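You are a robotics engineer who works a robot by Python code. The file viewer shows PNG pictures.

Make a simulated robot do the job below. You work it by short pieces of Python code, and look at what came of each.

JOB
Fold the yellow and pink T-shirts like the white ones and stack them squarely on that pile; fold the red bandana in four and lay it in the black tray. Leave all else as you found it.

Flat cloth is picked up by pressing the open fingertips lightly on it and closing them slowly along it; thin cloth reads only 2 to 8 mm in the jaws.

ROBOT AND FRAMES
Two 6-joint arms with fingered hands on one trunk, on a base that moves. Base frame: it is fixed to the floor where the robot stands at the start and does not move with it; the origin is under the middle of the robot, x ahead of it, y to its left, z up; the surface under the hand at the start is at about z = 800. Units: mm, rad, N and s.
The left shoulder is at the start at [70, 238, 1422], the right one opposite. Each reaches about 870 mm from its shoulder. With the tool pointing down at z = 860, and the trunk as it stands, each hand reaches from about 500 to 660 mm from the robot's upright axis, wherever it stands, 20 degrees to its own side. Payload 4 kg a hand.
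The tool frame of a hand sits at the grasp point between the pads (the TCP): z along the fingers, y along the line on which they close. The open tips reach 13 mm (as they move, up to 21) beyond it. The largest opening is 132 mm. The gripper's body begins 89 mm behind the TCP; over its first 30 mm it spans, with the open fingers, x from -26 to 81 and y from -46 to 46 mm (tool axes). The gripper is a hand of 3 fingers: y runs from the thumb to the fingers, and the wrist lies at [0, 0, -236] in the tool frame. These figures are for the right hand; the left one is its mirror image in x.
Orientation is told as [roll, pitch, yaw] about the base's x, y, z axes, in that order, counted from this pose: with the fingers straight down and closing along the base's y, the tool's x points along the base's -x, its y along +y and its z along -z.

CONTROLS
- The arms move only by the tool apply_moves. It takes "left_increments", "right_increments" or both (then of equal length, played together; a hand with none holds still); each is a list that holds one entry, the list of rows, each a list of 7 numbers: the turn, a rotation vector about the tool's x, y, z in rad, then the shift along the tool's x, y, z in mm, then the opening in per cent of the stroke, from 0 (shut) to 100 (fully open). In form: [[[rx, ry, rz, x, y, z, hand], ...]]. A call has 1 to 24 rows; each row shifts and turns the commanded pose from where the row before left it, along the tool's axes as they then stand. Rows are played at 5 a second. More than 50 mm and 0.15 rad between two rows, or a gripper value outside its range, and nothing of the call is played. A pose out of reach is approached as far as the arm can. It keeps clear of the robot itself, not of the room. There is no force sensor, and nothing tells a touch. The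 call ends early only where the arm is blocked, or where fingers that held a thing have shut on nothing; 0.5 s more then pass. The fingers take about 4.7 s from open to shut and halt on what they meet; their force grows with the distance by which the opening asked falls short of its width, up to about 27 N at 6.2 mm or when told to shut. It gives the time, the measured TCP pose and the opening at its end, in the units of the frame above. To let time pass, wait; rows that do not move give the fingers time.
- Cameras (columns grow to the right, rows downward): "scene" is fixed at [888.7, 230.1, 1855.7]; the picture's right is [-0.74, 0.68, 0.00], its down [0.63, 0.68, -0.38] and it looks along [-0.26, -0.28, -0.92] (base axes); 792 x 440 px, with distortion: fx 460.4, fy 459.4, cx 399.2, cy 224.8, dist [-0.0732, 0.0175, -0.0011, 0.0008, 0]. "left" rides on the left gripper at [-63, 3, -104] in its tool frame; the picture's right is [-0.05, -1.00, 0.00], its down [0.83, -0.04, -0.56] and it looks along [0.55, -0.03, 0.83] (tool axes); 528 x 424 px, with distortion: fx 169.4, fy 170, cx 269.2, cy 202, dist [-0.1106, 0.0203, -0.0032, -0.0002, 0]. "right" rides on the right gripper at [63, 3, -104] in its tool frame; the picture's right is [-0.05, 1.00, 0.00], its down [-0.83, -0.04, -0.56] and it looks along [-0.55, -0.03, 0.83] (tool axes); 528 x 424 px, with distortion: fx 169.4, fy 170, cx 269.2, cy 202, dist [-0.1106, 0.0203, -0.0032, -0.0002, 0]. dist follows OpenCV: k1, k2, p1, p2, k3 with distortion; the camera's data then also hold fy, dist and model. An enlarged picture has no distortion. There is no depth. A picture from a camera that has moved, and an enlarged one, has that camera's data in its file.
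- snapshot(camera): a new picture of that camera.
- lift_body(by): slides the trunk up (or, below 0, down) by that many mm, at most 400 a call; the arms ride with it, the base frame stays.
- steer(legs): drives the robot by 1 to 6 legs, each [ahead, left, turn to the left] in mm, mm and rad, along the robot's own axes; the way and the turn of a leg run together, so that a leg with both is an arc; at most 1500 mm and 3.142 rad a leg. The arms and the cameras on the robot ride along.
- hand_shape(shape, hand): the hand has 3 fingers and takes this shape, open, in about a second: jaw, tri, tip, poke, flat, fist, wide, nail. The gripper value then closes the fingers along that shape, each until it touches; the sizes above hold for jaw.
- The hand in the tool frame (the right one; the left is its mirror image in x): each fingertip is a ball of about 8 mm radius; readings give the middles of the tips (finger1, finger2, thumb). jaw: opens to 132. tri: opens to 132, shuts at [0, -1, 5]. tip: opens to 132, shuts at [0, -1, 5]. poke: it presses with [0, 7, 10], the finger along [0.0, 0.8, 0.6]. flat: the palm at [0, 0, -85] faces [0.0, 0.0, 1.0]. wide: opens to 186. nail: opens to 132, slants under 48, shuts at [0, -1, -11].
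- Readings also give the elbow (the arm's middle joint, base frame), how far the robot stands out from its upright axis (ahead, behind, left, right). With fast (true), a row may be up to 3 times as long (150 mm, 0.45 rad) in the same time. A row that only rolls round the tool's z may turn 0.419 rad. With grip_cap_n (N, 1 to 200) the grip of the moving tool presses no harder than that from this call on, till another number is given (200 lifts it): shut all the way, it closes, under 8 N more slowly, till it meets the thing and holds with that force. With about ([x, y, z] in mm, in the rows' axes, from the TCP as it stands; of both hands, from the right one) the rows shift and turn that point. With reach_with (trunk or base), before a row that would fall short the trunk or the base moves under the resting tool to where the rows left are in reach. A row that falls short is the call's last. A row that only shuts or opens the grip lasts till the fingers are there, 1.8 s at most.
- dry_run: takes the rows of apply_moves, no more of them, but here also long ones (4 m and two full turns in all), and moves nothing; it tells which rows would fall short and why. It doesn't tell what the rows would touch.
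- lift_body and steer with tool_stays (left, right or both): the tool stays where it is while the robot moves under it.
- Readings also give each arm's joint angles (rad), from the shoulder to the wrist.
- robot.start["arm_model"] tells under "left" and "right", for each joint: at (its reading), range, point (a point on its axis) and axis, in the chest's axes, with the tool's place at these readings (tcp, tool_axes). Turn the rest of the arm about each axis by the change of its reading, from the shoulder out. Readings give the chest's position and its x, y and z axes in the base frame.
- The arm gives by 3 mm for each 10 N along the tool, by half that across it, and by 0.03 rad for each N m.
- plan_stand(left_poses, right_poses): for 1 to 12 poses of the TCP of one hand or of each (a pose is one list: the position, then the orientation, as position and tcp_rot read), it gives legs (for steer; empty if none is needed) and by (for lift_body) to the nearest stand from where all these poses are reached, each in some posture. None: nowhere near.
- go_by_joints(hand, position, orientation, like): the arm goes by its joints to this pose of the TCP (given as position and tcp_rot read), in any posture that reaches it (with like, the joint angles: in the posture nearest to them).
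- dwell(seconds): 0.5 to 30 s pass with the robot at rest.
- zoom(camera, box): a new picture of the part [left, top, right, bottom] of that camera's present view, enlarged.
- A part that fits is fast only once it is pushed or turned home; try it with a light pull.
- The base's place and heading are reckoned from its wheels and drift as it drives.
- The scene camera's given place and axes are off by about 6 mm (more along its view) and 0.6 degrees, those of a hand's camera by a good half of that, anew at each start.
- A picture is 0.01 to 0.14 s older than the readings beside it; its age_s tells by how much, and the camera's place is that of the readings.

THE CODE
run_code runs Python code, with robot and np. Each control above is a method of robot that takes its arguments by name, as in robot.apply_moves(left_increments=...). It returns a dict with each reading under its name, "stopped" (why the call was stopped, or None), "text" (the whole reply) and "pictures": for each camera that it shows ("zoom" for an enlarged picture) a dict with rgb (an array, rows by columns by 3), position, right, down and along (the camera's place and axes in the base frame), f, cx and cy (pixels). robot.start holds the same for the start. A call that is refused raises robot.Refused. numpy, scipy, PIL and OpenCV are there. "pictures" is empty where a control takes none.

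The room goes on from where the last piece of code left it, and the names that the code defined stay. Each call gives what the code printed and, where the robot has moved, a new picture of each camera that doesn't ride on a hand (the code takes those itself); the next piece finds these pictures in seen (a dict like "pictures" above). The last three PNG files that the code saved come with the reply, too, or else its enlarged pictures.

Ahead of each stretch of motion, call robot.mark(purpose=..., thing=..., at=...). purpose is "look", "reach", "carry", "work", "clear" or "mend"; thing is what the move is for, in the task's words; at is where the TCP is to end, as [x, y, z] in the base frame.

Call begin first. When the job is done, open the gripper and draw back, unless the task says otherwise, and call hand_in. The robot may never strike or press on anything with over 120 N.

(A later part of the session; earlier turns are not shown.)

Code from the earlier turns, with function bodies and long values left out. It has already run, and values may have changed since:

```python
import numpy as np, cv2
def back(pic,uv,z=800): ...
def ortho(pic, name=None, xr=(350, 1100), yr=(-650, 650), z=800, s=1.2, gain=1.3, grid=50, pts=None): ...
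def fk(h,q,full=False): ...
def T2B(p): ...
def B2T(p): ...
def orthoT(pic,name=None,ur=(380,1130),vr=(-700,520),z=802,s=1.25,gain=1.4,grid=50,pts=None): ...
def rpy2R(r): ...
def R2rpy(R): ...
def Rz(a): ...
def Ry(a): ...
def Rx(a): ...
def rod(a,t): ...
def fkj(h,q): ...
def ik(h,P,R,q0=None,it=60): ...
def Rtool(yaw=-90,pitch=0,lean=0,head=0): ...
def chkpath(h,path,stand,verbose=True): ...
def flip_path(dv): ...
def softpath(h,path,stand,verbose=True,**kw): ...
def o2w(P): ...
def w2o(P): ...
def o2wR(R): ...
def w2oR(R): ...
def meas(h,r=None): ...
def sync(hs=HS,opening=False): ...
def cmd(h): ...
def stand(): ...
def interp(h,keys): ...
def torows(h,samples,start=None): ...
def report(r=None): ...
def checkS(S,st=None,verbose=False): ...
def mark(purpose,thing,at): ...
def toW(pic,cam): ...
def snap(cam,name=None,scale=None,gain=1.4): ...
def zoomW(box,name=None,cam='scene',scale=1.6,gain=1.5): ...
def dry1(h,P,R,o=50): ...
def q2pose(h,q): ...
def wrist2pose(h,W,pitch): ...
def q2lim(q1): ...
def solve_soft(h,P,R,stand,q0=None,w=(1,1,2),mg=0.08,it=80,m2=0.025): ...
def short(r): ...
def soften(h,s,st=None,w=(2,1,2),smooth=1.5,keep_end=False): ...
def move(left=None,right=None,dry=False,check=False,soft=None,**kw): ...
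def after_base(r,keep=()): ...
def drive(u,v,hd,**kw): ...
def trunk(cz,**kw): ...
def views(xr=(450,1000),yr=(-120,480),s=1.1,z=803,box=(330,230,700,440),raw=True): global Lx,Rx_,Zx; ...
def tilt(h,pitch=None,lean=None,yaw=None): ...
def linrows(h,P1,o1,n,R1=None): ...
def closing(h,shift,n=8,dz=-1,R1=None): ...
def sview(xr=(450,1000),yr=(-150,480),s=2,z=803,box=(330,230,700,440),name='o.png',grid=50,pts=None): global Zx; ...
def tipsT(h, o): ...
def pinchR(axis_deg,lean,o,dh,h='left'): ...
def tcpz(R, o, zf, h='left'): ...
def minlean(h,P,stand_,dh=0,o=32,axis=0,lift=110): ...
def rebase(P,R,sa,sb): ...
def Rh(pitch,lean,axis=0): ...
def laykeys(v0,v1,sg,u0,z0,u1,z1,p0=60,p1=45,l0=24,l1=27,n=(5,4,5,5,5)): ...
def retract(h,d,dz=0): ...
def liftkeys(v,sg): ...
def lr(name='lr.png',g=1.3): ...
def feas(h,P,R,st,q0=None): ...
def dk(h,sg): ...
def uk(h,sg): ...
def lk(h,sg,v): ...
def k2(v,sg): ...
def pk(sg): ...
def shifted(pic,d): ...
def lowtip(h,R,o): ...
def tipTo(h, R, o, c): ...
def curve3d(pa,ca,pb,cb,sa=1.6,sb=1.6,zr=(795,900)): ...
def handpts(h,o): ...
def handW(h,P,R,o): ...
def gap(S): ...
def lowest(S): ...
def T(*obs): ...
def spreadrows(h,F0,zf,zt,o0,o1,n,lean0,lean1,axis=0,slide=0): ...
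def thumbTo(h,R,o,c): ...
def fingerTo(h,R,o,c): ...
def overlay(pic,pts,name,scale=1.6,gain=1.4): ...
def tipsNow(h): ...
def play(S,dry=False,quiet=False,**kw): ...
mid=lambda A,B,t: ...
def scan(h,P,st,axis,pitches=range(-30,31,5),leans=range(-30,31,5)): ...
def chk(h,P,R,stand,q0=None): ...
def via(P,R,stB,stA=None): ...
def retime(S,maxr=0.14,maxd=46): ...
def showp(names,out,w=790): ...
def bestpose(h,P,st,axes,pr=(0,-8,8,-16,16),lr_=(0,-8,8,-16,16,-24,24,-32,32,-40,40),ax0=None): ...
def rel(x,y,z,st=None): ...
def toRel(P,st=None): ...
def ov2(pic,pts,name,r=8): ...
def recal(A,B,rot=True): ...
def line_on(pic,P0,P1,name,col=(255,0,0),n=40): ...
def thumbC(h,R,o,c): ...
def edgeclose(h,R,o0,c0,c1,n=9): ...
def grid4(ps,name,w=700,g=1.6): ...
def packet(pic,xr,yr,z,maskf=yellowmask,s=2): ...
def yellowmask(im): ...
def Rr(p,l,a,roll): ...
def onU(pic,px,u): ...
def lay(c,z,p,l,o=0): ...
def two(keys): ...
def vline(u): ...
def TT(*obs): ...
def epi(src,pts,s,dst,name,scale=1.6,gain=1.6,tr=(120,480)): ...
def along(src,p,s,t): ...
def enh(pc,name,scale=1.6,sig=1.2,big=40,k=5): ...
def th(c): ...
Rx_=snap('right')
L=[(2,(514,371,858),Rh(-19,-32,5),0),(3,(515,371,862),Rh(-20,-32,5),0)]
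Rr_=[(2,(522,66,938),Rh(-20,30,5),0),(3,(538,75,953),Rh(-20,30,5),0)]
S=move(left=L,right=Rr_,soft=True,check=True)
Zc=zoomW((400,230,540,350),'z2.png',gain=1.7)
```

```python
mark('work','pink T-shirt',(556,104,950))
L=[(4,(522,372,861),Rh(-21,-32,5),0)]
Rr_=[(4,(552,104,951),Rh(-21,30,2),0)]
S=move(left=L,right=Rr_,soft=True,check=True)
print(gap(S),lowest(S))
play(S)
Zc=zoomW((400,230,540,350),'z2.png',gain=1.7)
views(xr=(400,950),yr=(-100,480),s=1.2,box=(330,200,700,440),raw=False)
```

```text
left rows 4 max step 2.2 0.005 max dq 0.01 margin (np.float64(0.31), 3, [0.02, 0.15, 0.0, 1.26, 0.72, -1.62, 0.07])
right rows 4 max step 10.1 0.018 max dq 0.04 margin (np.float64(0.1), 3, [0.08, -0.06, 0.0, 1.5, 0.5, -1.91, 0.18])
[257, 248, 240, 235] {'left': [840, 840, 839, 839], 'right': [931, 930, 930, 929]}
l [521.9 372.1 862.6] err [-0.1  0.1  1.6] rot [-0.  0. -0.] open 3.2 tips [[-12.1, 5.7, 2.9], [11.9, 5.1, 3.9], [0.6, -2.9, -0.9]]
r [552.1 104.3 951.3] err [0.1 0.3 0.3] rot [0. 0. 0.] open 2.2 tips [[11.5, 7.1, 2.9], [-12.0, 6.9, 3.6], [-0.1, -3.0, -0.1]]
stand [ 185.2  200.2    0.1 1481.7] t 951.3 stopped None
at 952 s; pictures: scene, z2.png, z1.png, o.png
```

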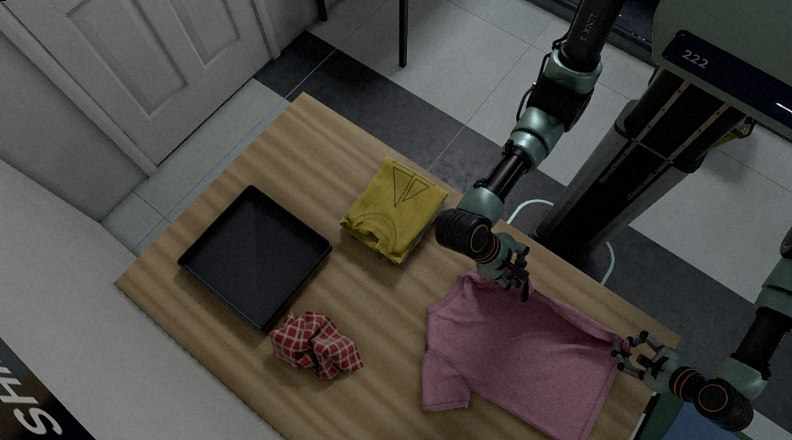

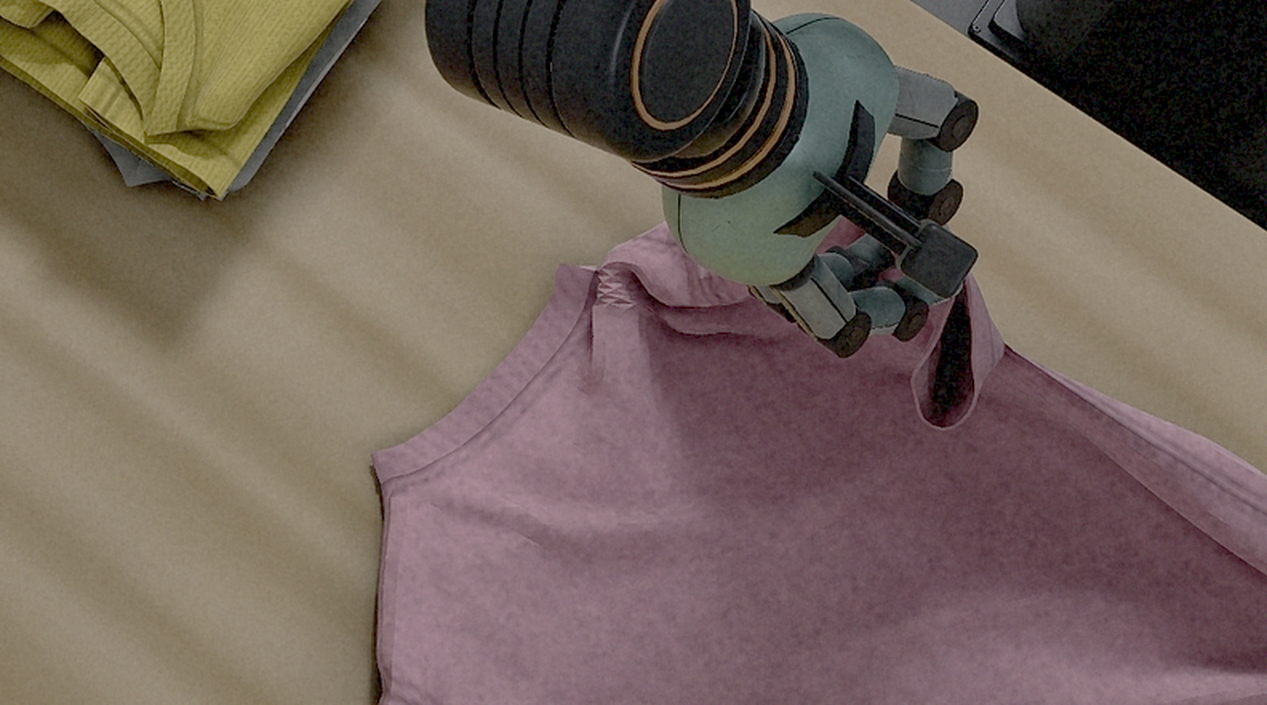

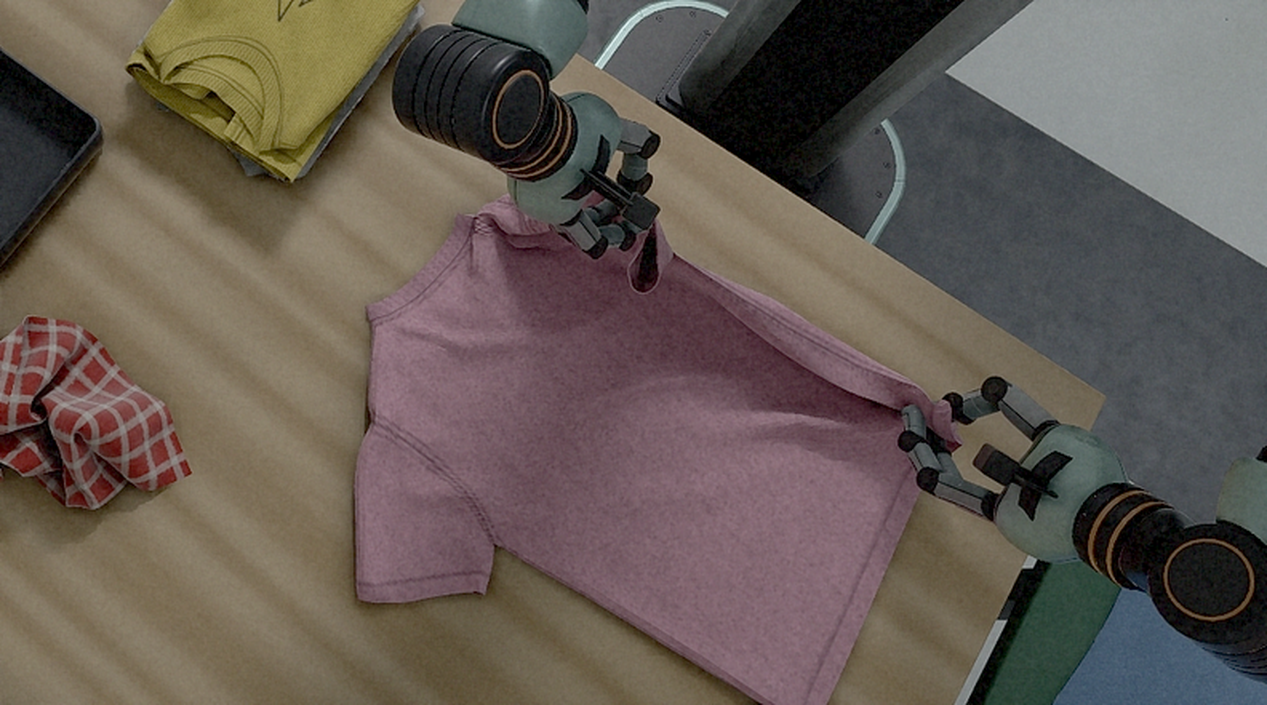

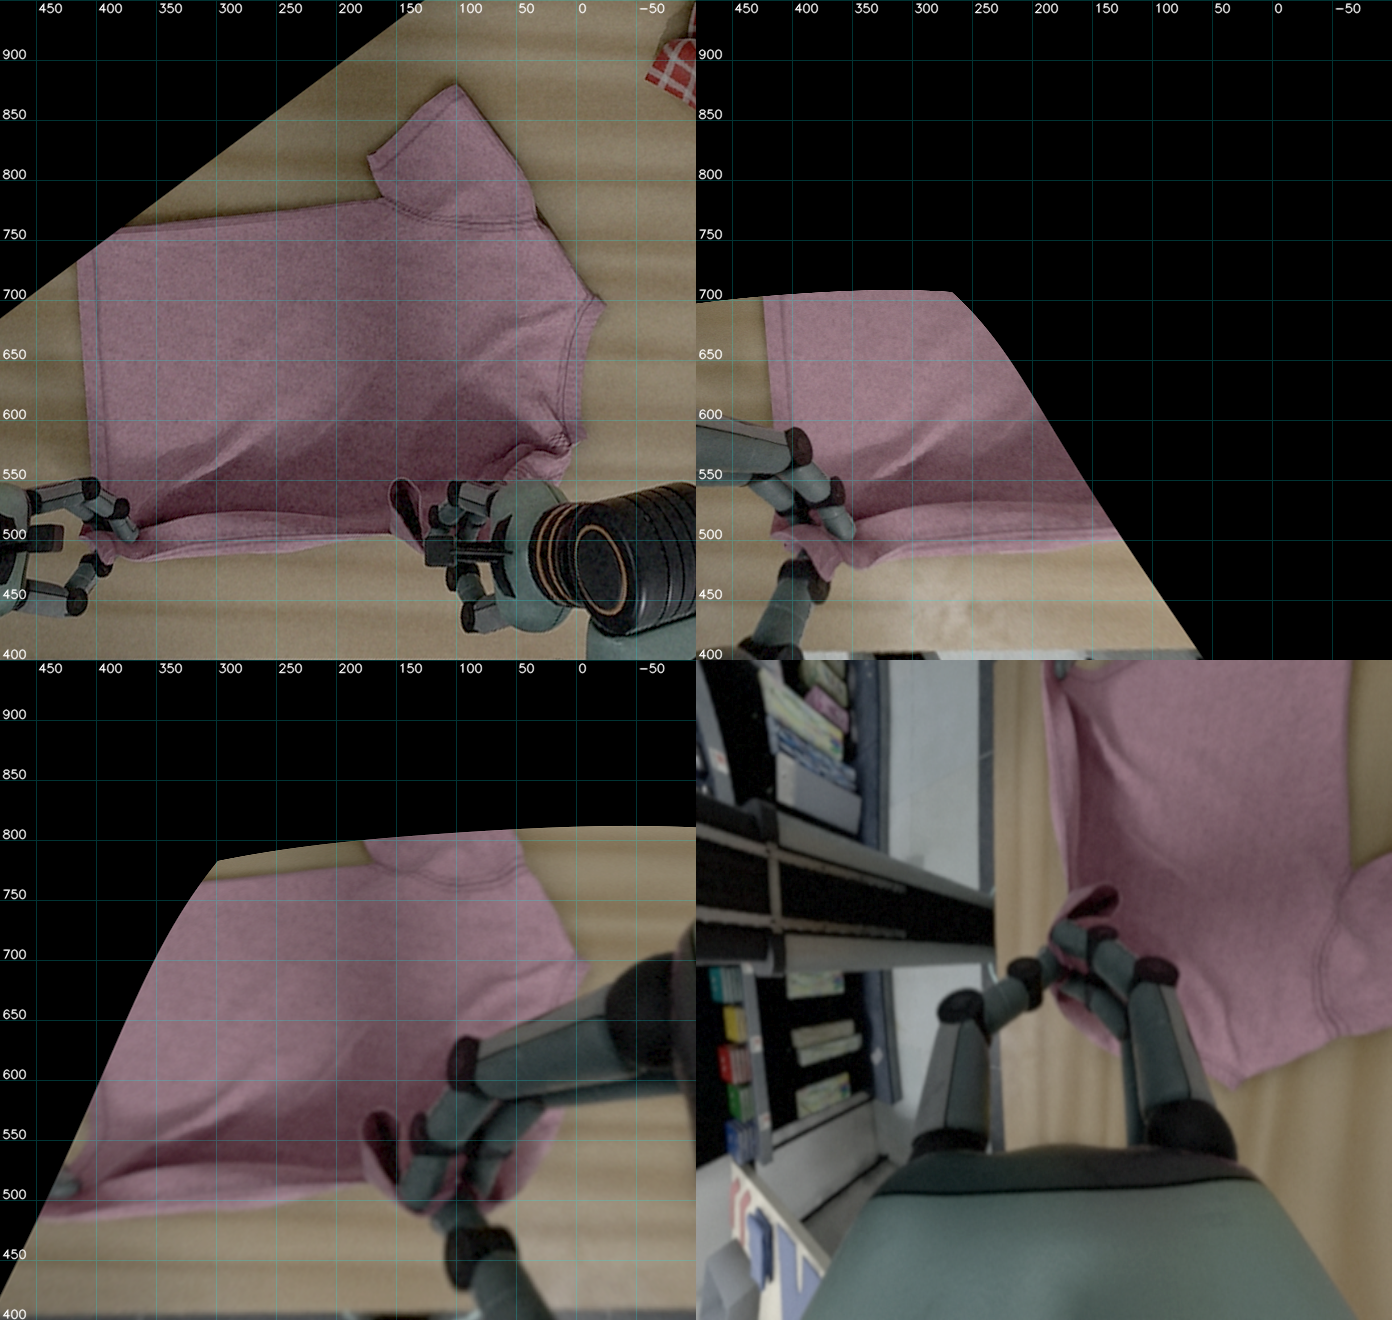

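```python
for cz in (1482,1400,1325):
    st=(185.2,200.2,0.1,cz)
    print(cz,[feas('right',P,R,st) for P,R in [((552,104,951),Rh(-21,30,2)),((610,88,925),Rh(-25,30,5)),((668,82,835),Rh(-33,30,5)),((690,84,828),Rh(-33,30,5)),((690,84,828),Rh(-25,30,5)),((700,84,840),Rh(0,30,5))]],
      [feas('left',P,R,st) for P,R in [((522,372,861),Rh(-21,-32,5)),((572,375,826),Rh(-33,-32,5)),((590,375,836),Rh(0,-32,5))]])
```

```text
1482 [np.True_, np.True_, np.False_, np.False_, np.False_, np.True_] [np.True_, np.False_, np.True_]
1400 [np.False_, np.False_, np.False_, np.False_, np.False_, np.True_] [np.True_, np.True_, np.True_]
1325 [np.False_, np.False_, np.True_, np.False_, np.True_, np.True_] [np.False_, np.False_, np.True_]
at 952 s; pictures: none, as the robot has not moved
```

```python
for cz in (1482,1440,1400,1360,1325):
    st=(185.2,200.2,0.1,cz)
    for h,P,Rs in (('right',(552,104,951),[(-21,30,2)]),('right',(680,83,830),[(-33,30,5),(-28,34,5),(-25,36,5),(-20,32,5)]),('left',(522,372,861),[(-21,-32,5)]),('left',(570,375,826),[(-33,-32,5),(-25,-32,5)])):
        for a in Rs:
            q,e,mg=chk(h,np.array(P,float),Rh(*a),st)
            print(cz,h,P,a,round(e,1),np.round(q,2),np.round(min(mg[[0,1,4,5,6]]),2),int(np.argmin(np.where(np.isin(np.arange(7),[0,1,4,5,6]),mg,9))))
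```

```text
1482 right (552, 104, 951) (-21, 30, 2) 0.0 [ 0.09 -0.07  0.    1.49  0.48 -1.91  0.17] 0.09 1
1482 right (680, 83, 830) (-33, 30, 5) 79.2 [ 0.94 -0.02  0.   -0.18  0.43 -1.31 -0.14] 0.29 1
1482 right (680, 83, 830) (-28, 34, 5) 69.2 [ 0.91  0.    0.   -0.17  0.52 -1.28 -0.23] 0.3 1
1482 right (680, 83, 830) (-25, 36, 5) 63.4 [ 0.9   0.01  0.   -0.16  0.57 -1.26 -0.28] 0.31 1
1482 right (680, 83, 830) (-20, 32, 5) 46.5 [ 0.86 -0.    0.   -0.07  0.52 -1.22 -0.27] 0.29 1
1482 left (522, 372, 861) (-21, -32, 5) 0.0 [ 0.02  0.15  0.    1.26  0.73 -1.62  0.07] 0.31 1
1482 left (570, 375, 826) (-33, -32, 5) 8.7 [ 0.61  0.11  0.    0.18  0.65 -1.43 -0.15] 0.33 1
1482 left (570, 375, 826) (-25, -32, 5) 0.0 [ 0.34  0.12  0.    0.69  0.68 -1.5  -0.06] 0.28 1
1440 right (552, 104, 951) (-21, 30, 2) 0.0 [ 0.09 -0.08  0.    1.63  0.5  -2.03  0.24] -0.02 5
1440 right (680, 83, 830) (-33, 30, 5) 60.3 [ 0.95 -0.02  0.   -0.12  0.44 -1.43 -0.12] 0.29 1
1440 right (680, 83, 830) (-28, 34, 5) 46.9 [ 0.92  0.01  0.   -0.1   0.53 -1.38 -0.19] 0.3 1
1440 right (680, 83, 830) (-25, 36, 5) 39.5 [ 0.91  0.02  0.   -0.08  0.58 -1.36 -0.24] 0.31 1
1440 right (680, 83, 830) (-20, 32, 5) 22.2 [ 0.87 -0.    0.    0.01  0.53 -1.31 -0.24] 0.29 1
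1440 left (522, 372, 861) (-21, -32, 5) 0.0 [-0.03  0.17  0.    1.45  0.76 -1.72  0.17] 0.29 5
1440 left (570, 375, 826) (-33, -32, 5) 0.0 [ 0.37  0.12  0.    0.75  0.68 -1.69  0.06] 0.29 1
1440 left (570, 375, 826) (-25, -32, 5) 0.0 [ 0.23  0.13  0.    1.    0.7  -1.65  0.06] 0.29 1
1400 right (552, 104, 951) (-21, 30, 2) 0.0 [ 0.1  -0.09  0.    1.74  0.52 -2.14  0.31] -0.13 5
1400 right (680, 83, 830) (-33, 30, 5) 38.8 [ 0.97 -0.02  0.   -0.06  0.45 -1.51 -0.08] 0.29 1
1400 right (680, 83, 830) (-28, 34, 5) 24.6 [ 0.94  0.01  0.   -0.03  0.54 -1.46 -0.16] 0.31 1
1400 right (680, 83, 830) (-25, 36, 5) 17.3 [ 0.91  0.02  0.    0.    0.59 -1.44 -0.2 ] 0.31 1
1400 right (680, 83, 830) (-20, 32, 5) 0.0 [ 0.69 -0.    0.    0.45  0.53 -1.55 -0.1 ] 0.24 1
1400 left (522, 372, 861) (-21, -32, 5) 0.0 [-0.05  0.19  0.    1.6   0.8  -1.81  0.26] 0.2 5
1400 left (570, 375, 826) (-33, -32, 5) 0.0 [ 0.28  0.14  0.    1.02  0.72 -1.83  0.18] 0.18 5
1400 left (570, 375, 826) (-25, -32, 5) 0.0 [ 0.18  0.15  0.    1.2   0.73 -1.77  0.16] 0.24 5
1360 right (552, 104, 951) (-21, 30, 2) 0.0 [ 0.13 -0.1   0.    1.83  0.56 -2.24  0.39] -0.24 5
1360 right (680, 83, 830) (-33, 30, 5) 19.6 [ 0.97 -0.02  0.    0.04  0.47 -1.61 -0.04] 0.29 1
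1360 right (680, 83, 830) (-28, 34, 5) 0.0 [ 0.84  0.01  0.    0.27  0.55 -1.64 -0.05] 0.29 1
1360 right (680, 83, 830) (-25, 36, 5) 0.0 [ 0.7   0.02  0.    0.53  0.6  -1.71 -0.02] 0.26 1
1360 right (680, 83, 830) (-20, 32, 5) 0.0 [ 0.58 -0.    0.    0.79  0.53 -1.74  0.01] 0.21 1
1360 left (522, 372, 861) (-21, -32, 5) 0.0 [-0.06  0.22  0.    1.73  0.85 -1.89  0.36] 0.12 5
1360 left (570, 375, 826) (-33, -32, 5) 0.0 [ 0.24  0.15  0.    1.21  0.77 -1.94  0.28] 0.07 5
1360 left (570, 375, 826) (-25, -32, 5) 0.0 [ 0.15  0.17  0.    1.37  0.78 -1.87  0.26] 0.14 5
1325 right (552, 104, 951) (-21, 30, 2) 0.0 [ 0.17 -0.1   0.    1.9   0.6  -2.33  0.47] -0.33 5
1325 right (680, 83, 830) (-33, 30, 5) 0.0 [ 0.84 -0.02  0.    0.39  0.49 -1.81  0.06] 0.2 5
1325 right (680, 83, 830) (-28, 34, 5) 0.0 [ 0.68  0.01  0.    0.68  0.58 -1.86  0.09] 0.15 5
1325 right (680, 83, 830) (-25, 36, 5) 0.0 [ 0.62  0.02  0.    0.79  0.63 -1.85  0.08] 0.16 5
1325 right (680, 83, 830) (-20, 32, 5) 0.0 [ 0.54 -0.    0.    0.97  0.55 -1.86  0.08] 0.15 5
1325 left (522, 372, 861) (-21, -32, 5) 0.0 [-0.05  0.24  0.    1.83  0.91 -1.96  0.45] 0.05 5
1325 left (570, 375, 826) (-33, -32, 5) 0.0 [ 0.22  0.17  0.    1.34  0.82 -2.02  0.37] -0.01 5
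1325 left (570, 375, 826) (-25, -32, 5) 0.0 [ 0.14  0.18  0.    1.49  0.82 -1.95  0.34] 0.06 5
at 952 s; pictures: none, as the robot has not moved
```

```python
res=[]
for u in (185,215,245,262):
  for cz in (1490,1460,1430,1400):
    for hd_ in (0,5):
      st=(u,195,hd_,cz)
      a=[feas('right',P,R,st) for P,R in [((552,104,951),Rh(-21,30,2)),((610,88,925),Rh(-24,31,5)),((655,83,870),Rh(-26,32,5)),((682,83,830),Rh(-27,32,5))]]
      b=[feas('left',P,R,st) for P,R in [((522,372,861),Rh(-21,-32,5)),((572,375,826),Rh(-28,-32,5))]]
      print(st,''.join('X' if x else '.' for x in a),''.join('X' if x else '.' for x in b))
```

```text
(185, 195, 0, 1490) XX.. XX
(185, 195, 5, 1490) XX.. X.
(185, 195, 0, 1460) .X.. XX
(185, 195, 5, 1460) XXX. XX
(185, 195, 0, 1430) ..X. XX
(185, 195, 5, 1430) ..X. XX
(185, 195, 0, 1400) ..X. XX
(185, 195, 5, 1400) ..X. XX
(215, 195, 0, 1490) XX.. XX
(215, 195, 5, 1490) XXX. XX
(215, 195, 0, 1460) .XX. XX
(215, 195, 5, 1460) XXX. XX
(215, 195, 0, 1430) ..X. XX
(215, 195, 5, 1430) ..X. XX
(215, 195, 0, 1400) ..XX XX
(215, 195, 5, 1400) ..XX XX
(245, 195, 0, 1490) XXX. XX
(245, 195, 5, 1490) XXX. XX
(245, 195, 0, 1460) ..X. XX
(245, 195, 5, 1460) XXX. XX
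(245, 195, 0, 1430) ..XX XX
(245, 195, 5, 1430) ..XX XX
(245, 195, 0, 1400) ..XX XX
(245, 195, 5, 1400) ..XX XX
(262, 195, 0, 1490) XXX. XX
(262, 195, 5, 1490) XXX. XX
(262, 195, 0, 1460) ..X. XX
(262, 195, 5, 1460) XXXX XX
(262, 195, 0, 1430) ..XX XX
(262, 195, 5, 1430) ..XX XX
(262, 195, 0, 1400) ...X XX
(262, 195, 5, 1400) ..XX XX
at 952 s; pictures: none, as the robot has not moved
```

```python
for cz in (1482,1450,1430,1410):
    st=(256,193,0,cz)
    a=[feas('right',P,R,st) for P,R in [((620,86,910),Rh(-22,31,5)),((635,85,895),Rh(-23,31,5)),((655,83,870),Rh(-26,32,5)),((682,83,830),Rh(-27,32,5)),((690,83,828),Rh(-30,32,5))]]
    b=[feas('left',P,R,st) for P,R in [((548,374,848),Rh(-24,-32,5)),((572,375,826),Rh(-30,-32,5))]]
    print(st,''.join('X' if x else '.' for x in a),''.join('X' if x else '.' for x in b))
print(feas('right',(635,85,895),Rh(-23,31,5),stand()))
```

```text
(256, 193, 0, 1482) XXX.. XX
(256, 193, 0, 1450) XXX.. XX
(256, 193, 0, 1430) .XXX. XX
(256, 193, 0, 1410) ..XXX XX
True
at 952 s; pictures: none, as the robot has not moved
```

```python
mark('work','pink T-shirt',(670,82,834))
L=[(3,(536,373,857),Rh(-22,-32,5),0),(3,(550,374,847),Rh(-24,-32,5),0)]
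Rr_=[(3,(598,88,930),Rh(-21,30,4),0),(3,(634,82,896),Rh(-23,31,5),0)]
S=move(left=L,right=Rr_,soft=True,check=True)
print(gap(S),lowest(S))
play(S)
drive(256,193,0,tool_stays='both')
trunk(1426,tool_stays='both')
Zc=zoomW((400,230,540,350),'z2.png',gain=1.7)
views(xr=(400,950),yr=(-100,480),s=1.2,box=(330,200,700,440),raw=False)
```

```text
left rows 6 max step 6.8 0.014 max dq 0.07 margin (np.float64(0.29), 4, [0.15, 0.13, 0.0, 1.05, 0.71, -1.6, 0.04])
right rows 6 max step 20.4 0.018 max dq 0.19 margin (np.float64(0.11), 0, [0.13, -0.05, 0.0, 1.43, 0.5, -1.89, 0.16])
[240, 247, 254, 260, 265, 267] {'left': [838, 837, 835, 832, 827, 825], 'right': [925, 917, 908, 896, 882, 874]}
l [549.7 373.6 848.4] err [-0.3 -0.4  1.4] rot [ 0.  0. -0.] open 3.2 tips [[-12.1, 5.7, 2.9], [11.9, 5.1, 3.9], [0.6, -2.9, -0.9]]
r [634.1  82.1 895.8] err [ 0.1  0.1 -0.2] rot [0.01 0.   0.  ] open 2.2 tips [[11.5, 7.1, 2.9], [-12.0, 6.9, 3.6], [-0.1, -3.0, -0.1]]
stand [ 185.2  200.2    0.1 1481.7] t 953.2 stopped None
l [549.4 373.9 848.7] err [0. 0. 0.] rot [0. 0. 0.] open 3.2 tips [[-12.1, 5.7, 2.9], [11.9, 5.1, 3.9], [0.6, -2.9, -0.9]]
r [633.9  82.4 896.2] err [0. 0. 0.] rot [0. 0. 0.] open 2.2 tips [[11.5, 7.1, 2.9], [-12.0, 6.9, 3.6], [-0.1, -3.0, -0.1]]
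stand [ 256.8  193.2   -0.1 1481.7] t 955.4 stopped None
l [549.5 373.7 848.8] err [0. 0. 0.] rot [0. 0. 0.] open 3.2 tips [[-12.1, 5.7, 2.9], [11.9, 5.1, 3.9], [0.6, -2.9, -0.9]]
r [633.8  82.9 896.3] err [0. 0. 0.] rot [0. 0. 0.] open 2.2 tips [[11.5, 7.1, 2.9], [-12.0, 6.9, 3.6], [-0.1, -3.0, -0.1]]
stand [ 256.7  193.2   -0.1 1426. ] t 957.0 stopped None
at 957 s; pictures: scene, z2.png, z1.png, o.png
```

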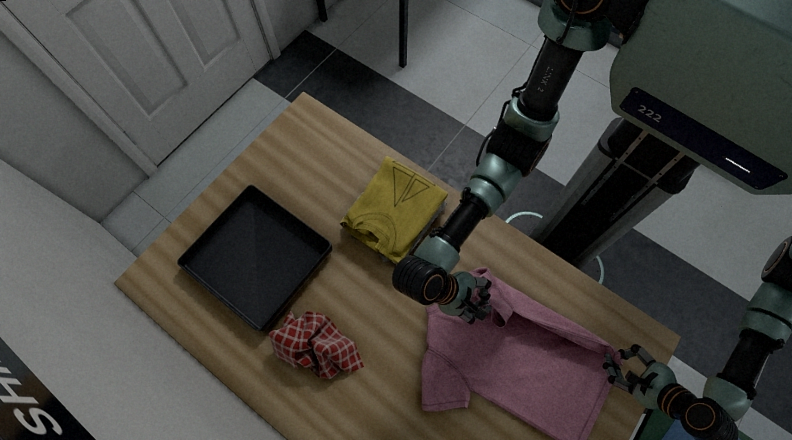

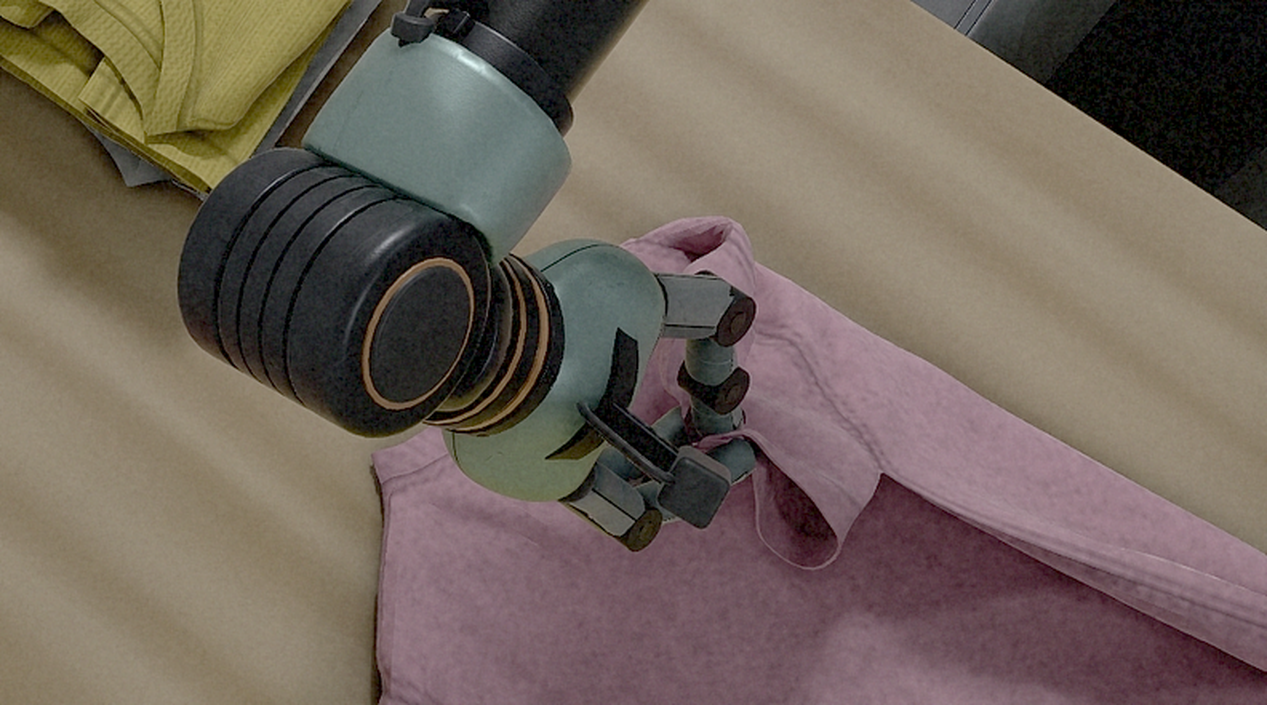

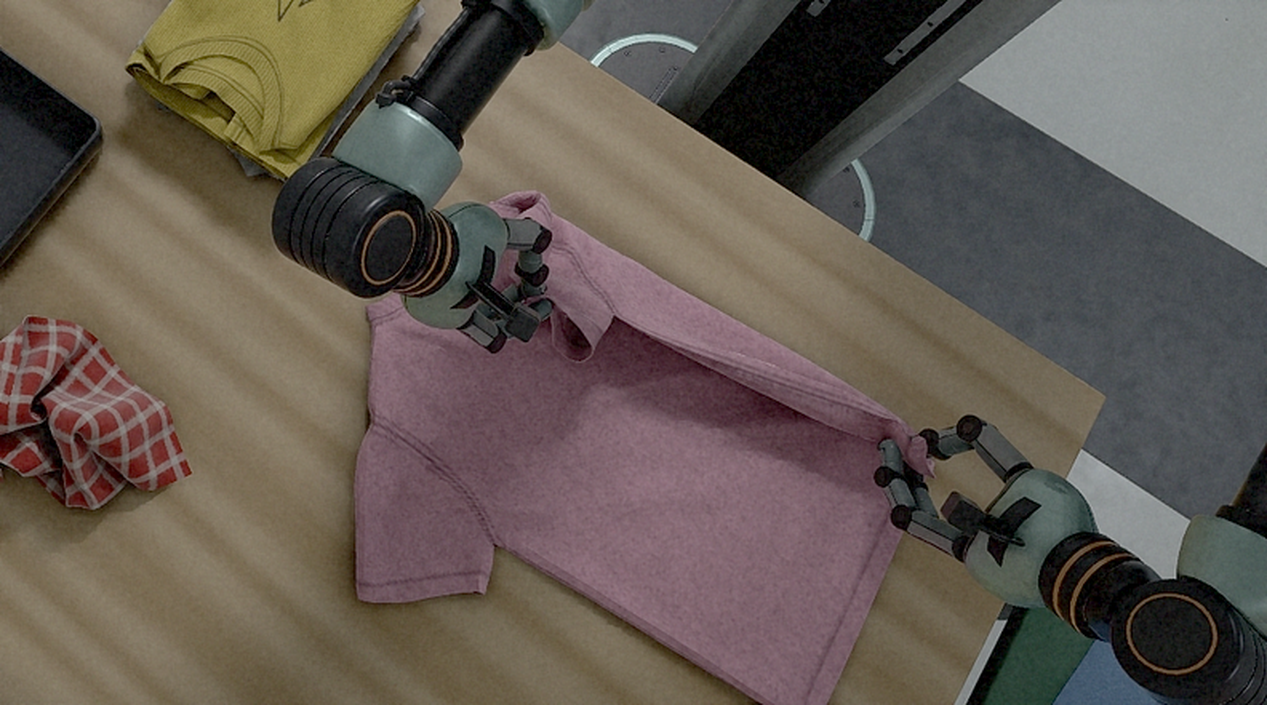

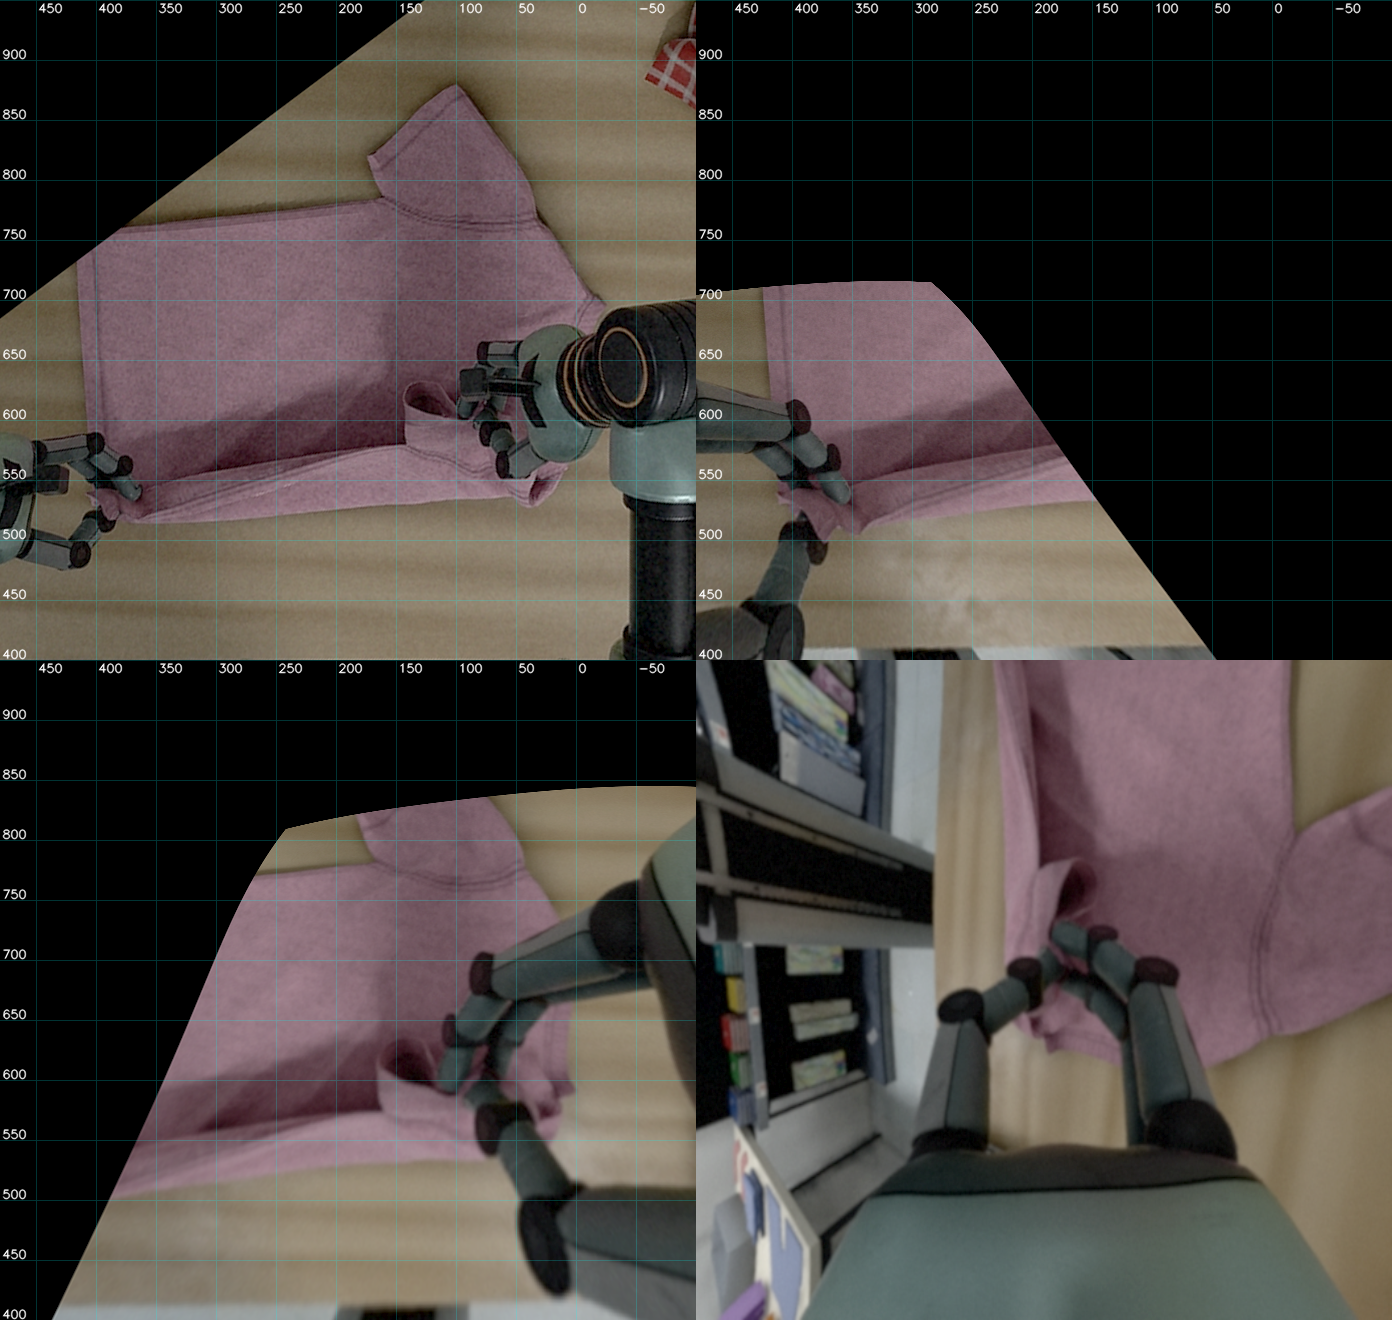

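```python
L=[(3,(562,375,838),Rh(-27,-32,5),0),(3,(570,375,827),Rh(-30,-32,5),0)]
Rr_=[(3,(661,86,866),Rh(-26,32,5),0),(3,(677,88,833),Rh(-28,32,5),0)]
S=move(left=L,right=Rr_,soft=True,check=True)
print(gap(S),lowest(S))
play(S)
Zc=zoomW((400,230,540,350),'z2.png',gain=1.7)
views(xr=(400,950),yr=(-100,480),s=1.2,box=(330,200,700,440),raw=False)
```

```text
left rows 6 max step 6.4 0.02 max dq 0.05 margin (np.float64(0.24), 5, [0.02, 0.18, 0.0, 1.28, 0.77, -1.77, 0.17])
right rows 6 max step 15.7 0.021 max dq 0.14 margin (np.float64(0.09), 0, [0.2, -0.03, 0.0, 1.32, 0.53, -1.92, 0.13])
[266, 266, 266, 266, 266, 266] {'left': [824, 820, 815, 811, 807, 804], 'right': [867, 855, 844, 831, 818, 810]}
l [570.5 374.8 826.8] err [ 0.5 -0.2 -0.2] rot [-0. -0.  0.] open 3.0 tips [[-12.1, 5.7, 2.9], [11.9, 5.1, 3.9], [0.6, -2.9, -0.9]]
r [677.5  87.2 832.2] err [ 0.5 -0.8 -0.8] rot [ 0.   -0.01  0.  ] open 2.2 tips [[11.5, 7.1, 2.9], [-12.0, 6.9, 3.6], [-0.1, -3.0, -0.1]]
stand [ 256.7  193.2   -0.1 1426. ] t 958.7 stopped None
at 959 s; pictures: scene, z2.png, z1.png, o.png
```

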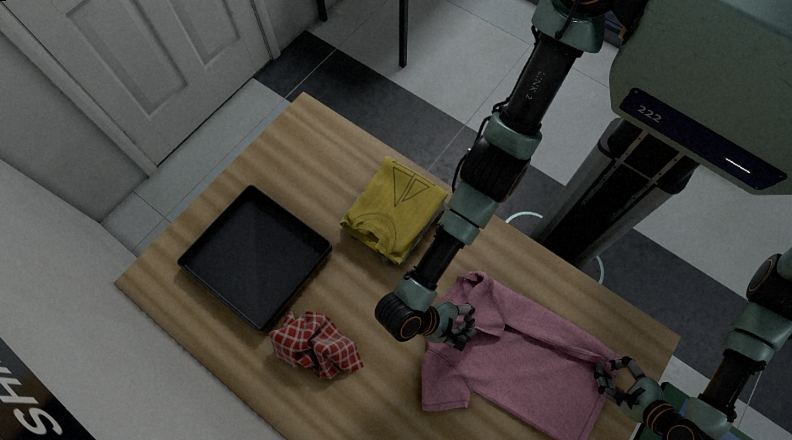

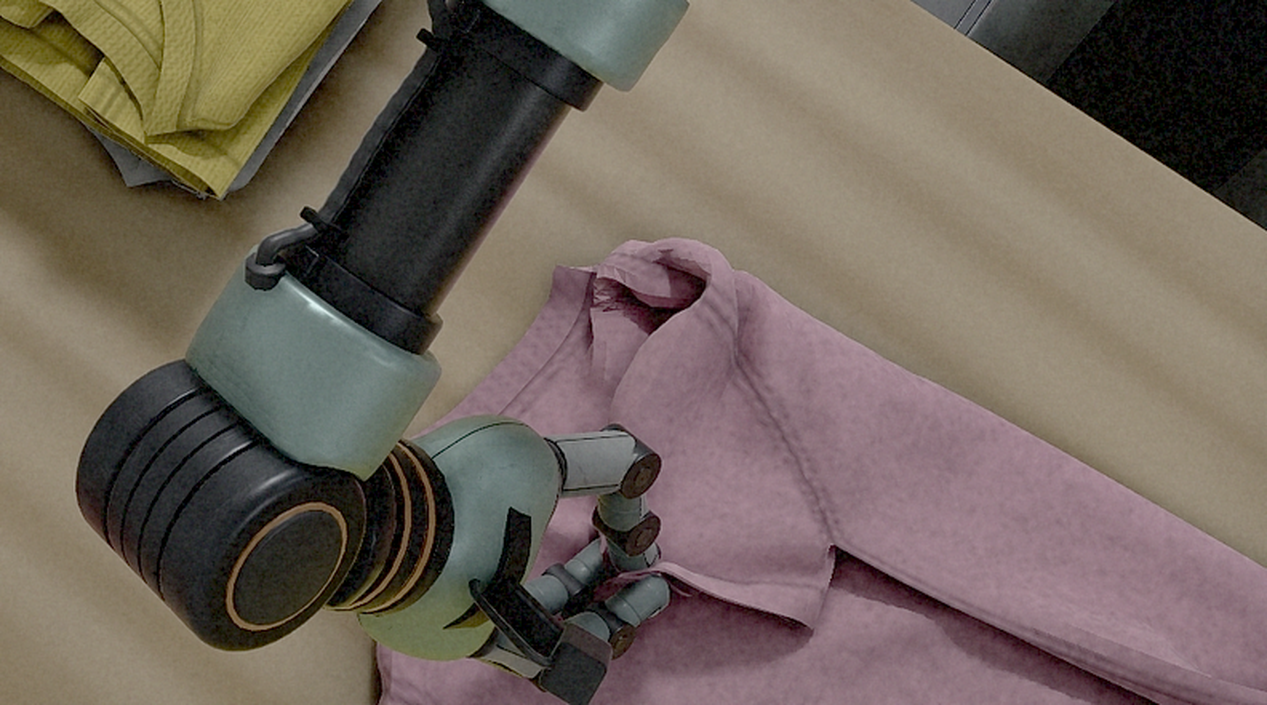

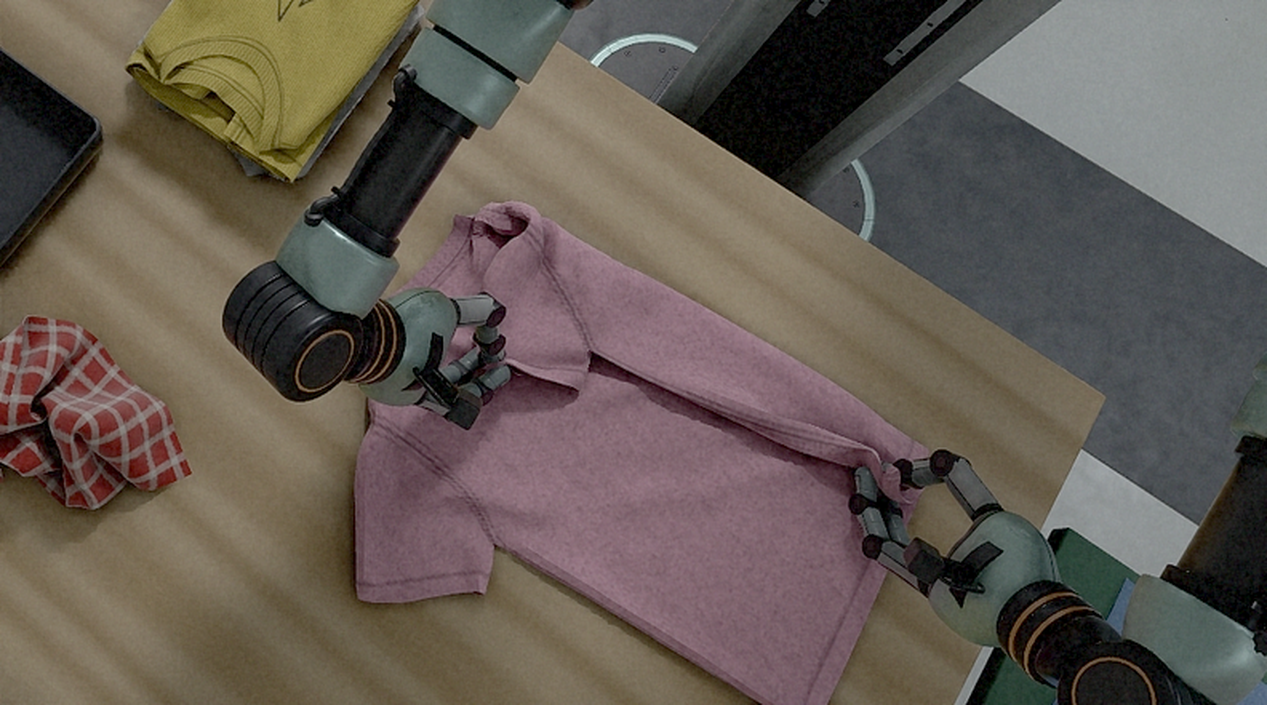

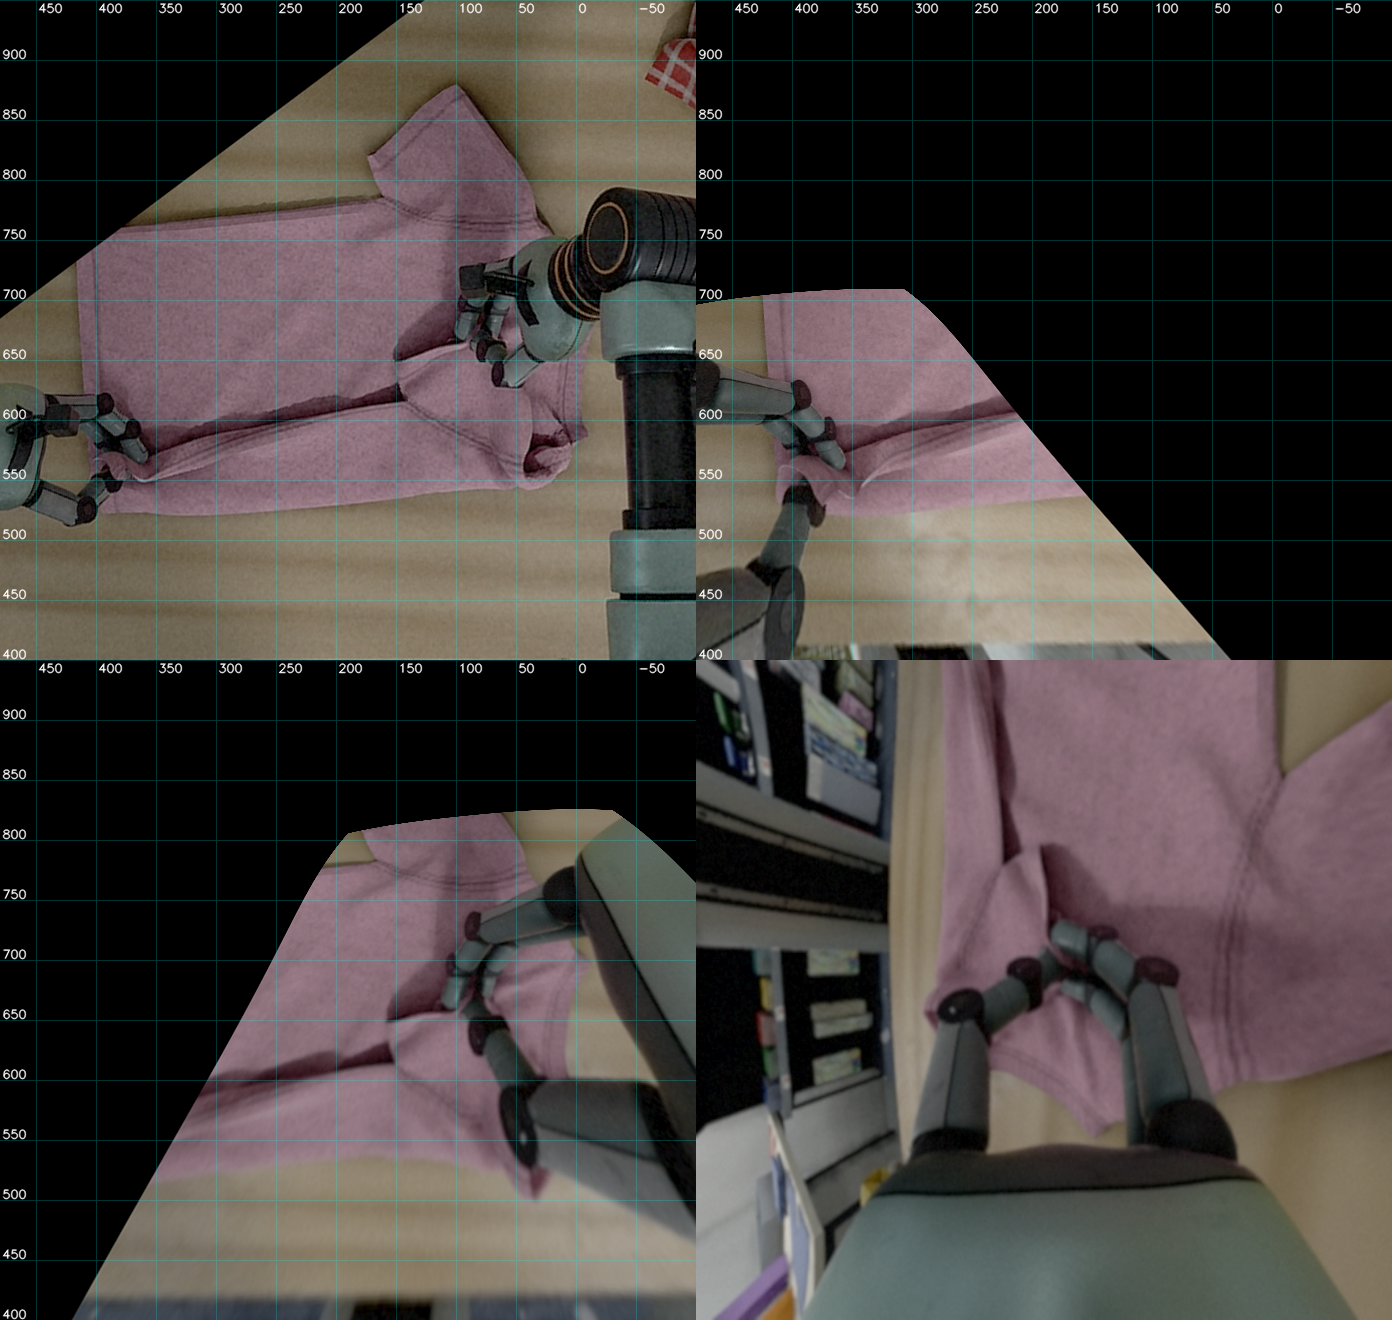

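```python
mark('clear','pink T-shirt',(700,70,900))
L=[(3,(577,376,827),Rh(-17,-32,5),14/1.32),(3,(590,377,829),Rh(-4,-31,5),30/1.32),(5,(640,385,885),Rh(2,-24,5),30/1.32)]
Rr_=[(3,(684,89,833),Rh(-16,32,5),14/1.32),(3,(698,90,835),Rh(-4,31,5),30/1.32),(5,(712,85,895),Rh(6,28,5),34/1.32)]
S=move(left=L,right=Rr_,soft=True,check=True)
print(gap(S),lowest(S))
play(S)
Zc=zoomW((400,230,540,350),'z2.png',gain=1.7)
views(xr=(400,950),yr=(-100,480),s=1.2,box=(330,200,700,440),raw=False)
```

```text
left rows 11 max step 20.1 0.086 max dq 0.08 margin (np.float64(0.27), 0, [-0.01, 0.18, 0.0, 1.33, 0.78, -1.74, 0.15])
right rows 11 max step 17.0 0.079 max dq 0.12 margin (np.float64(0.11), 10, [0.09, -0.05, 0.0, 1.55, 0.45, -1.58, -0.09])
[266, 266, 266, 266, 266, 266, 261, 256, 251, 248, 246] {'left': [804, 804, 804, 805, 807, 809, 816, 830, 846, 860, 868], 'right': [811, 811, 811, 811, 813, 815, 822, 837, 855, 871, 880]}
l [640.8 385.  884.4] err [ 0.8 -0.  -0.6] rot [-0.  0. -0.] open 29.2 tips [[-12.4, 22.9, 5.0], [11.4, 23.4, 5.3], [0.6, -23.7, 4.0]]
r [712.1  84.7 894.4] err [ 0.1 -0.3 -0.6] rot [0. 0. 0.] open 32.4 tips [[11.3, 25.0, 6.2], [-12.1, 24.5, 4.6], [0.0, -26.0, 3.7]]
stand [ 256.7  193.2   -0.1 1426. ] t 961.4 stopped None
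at 961 s; pictures: scene, z2.png, z1.png, o.png
```

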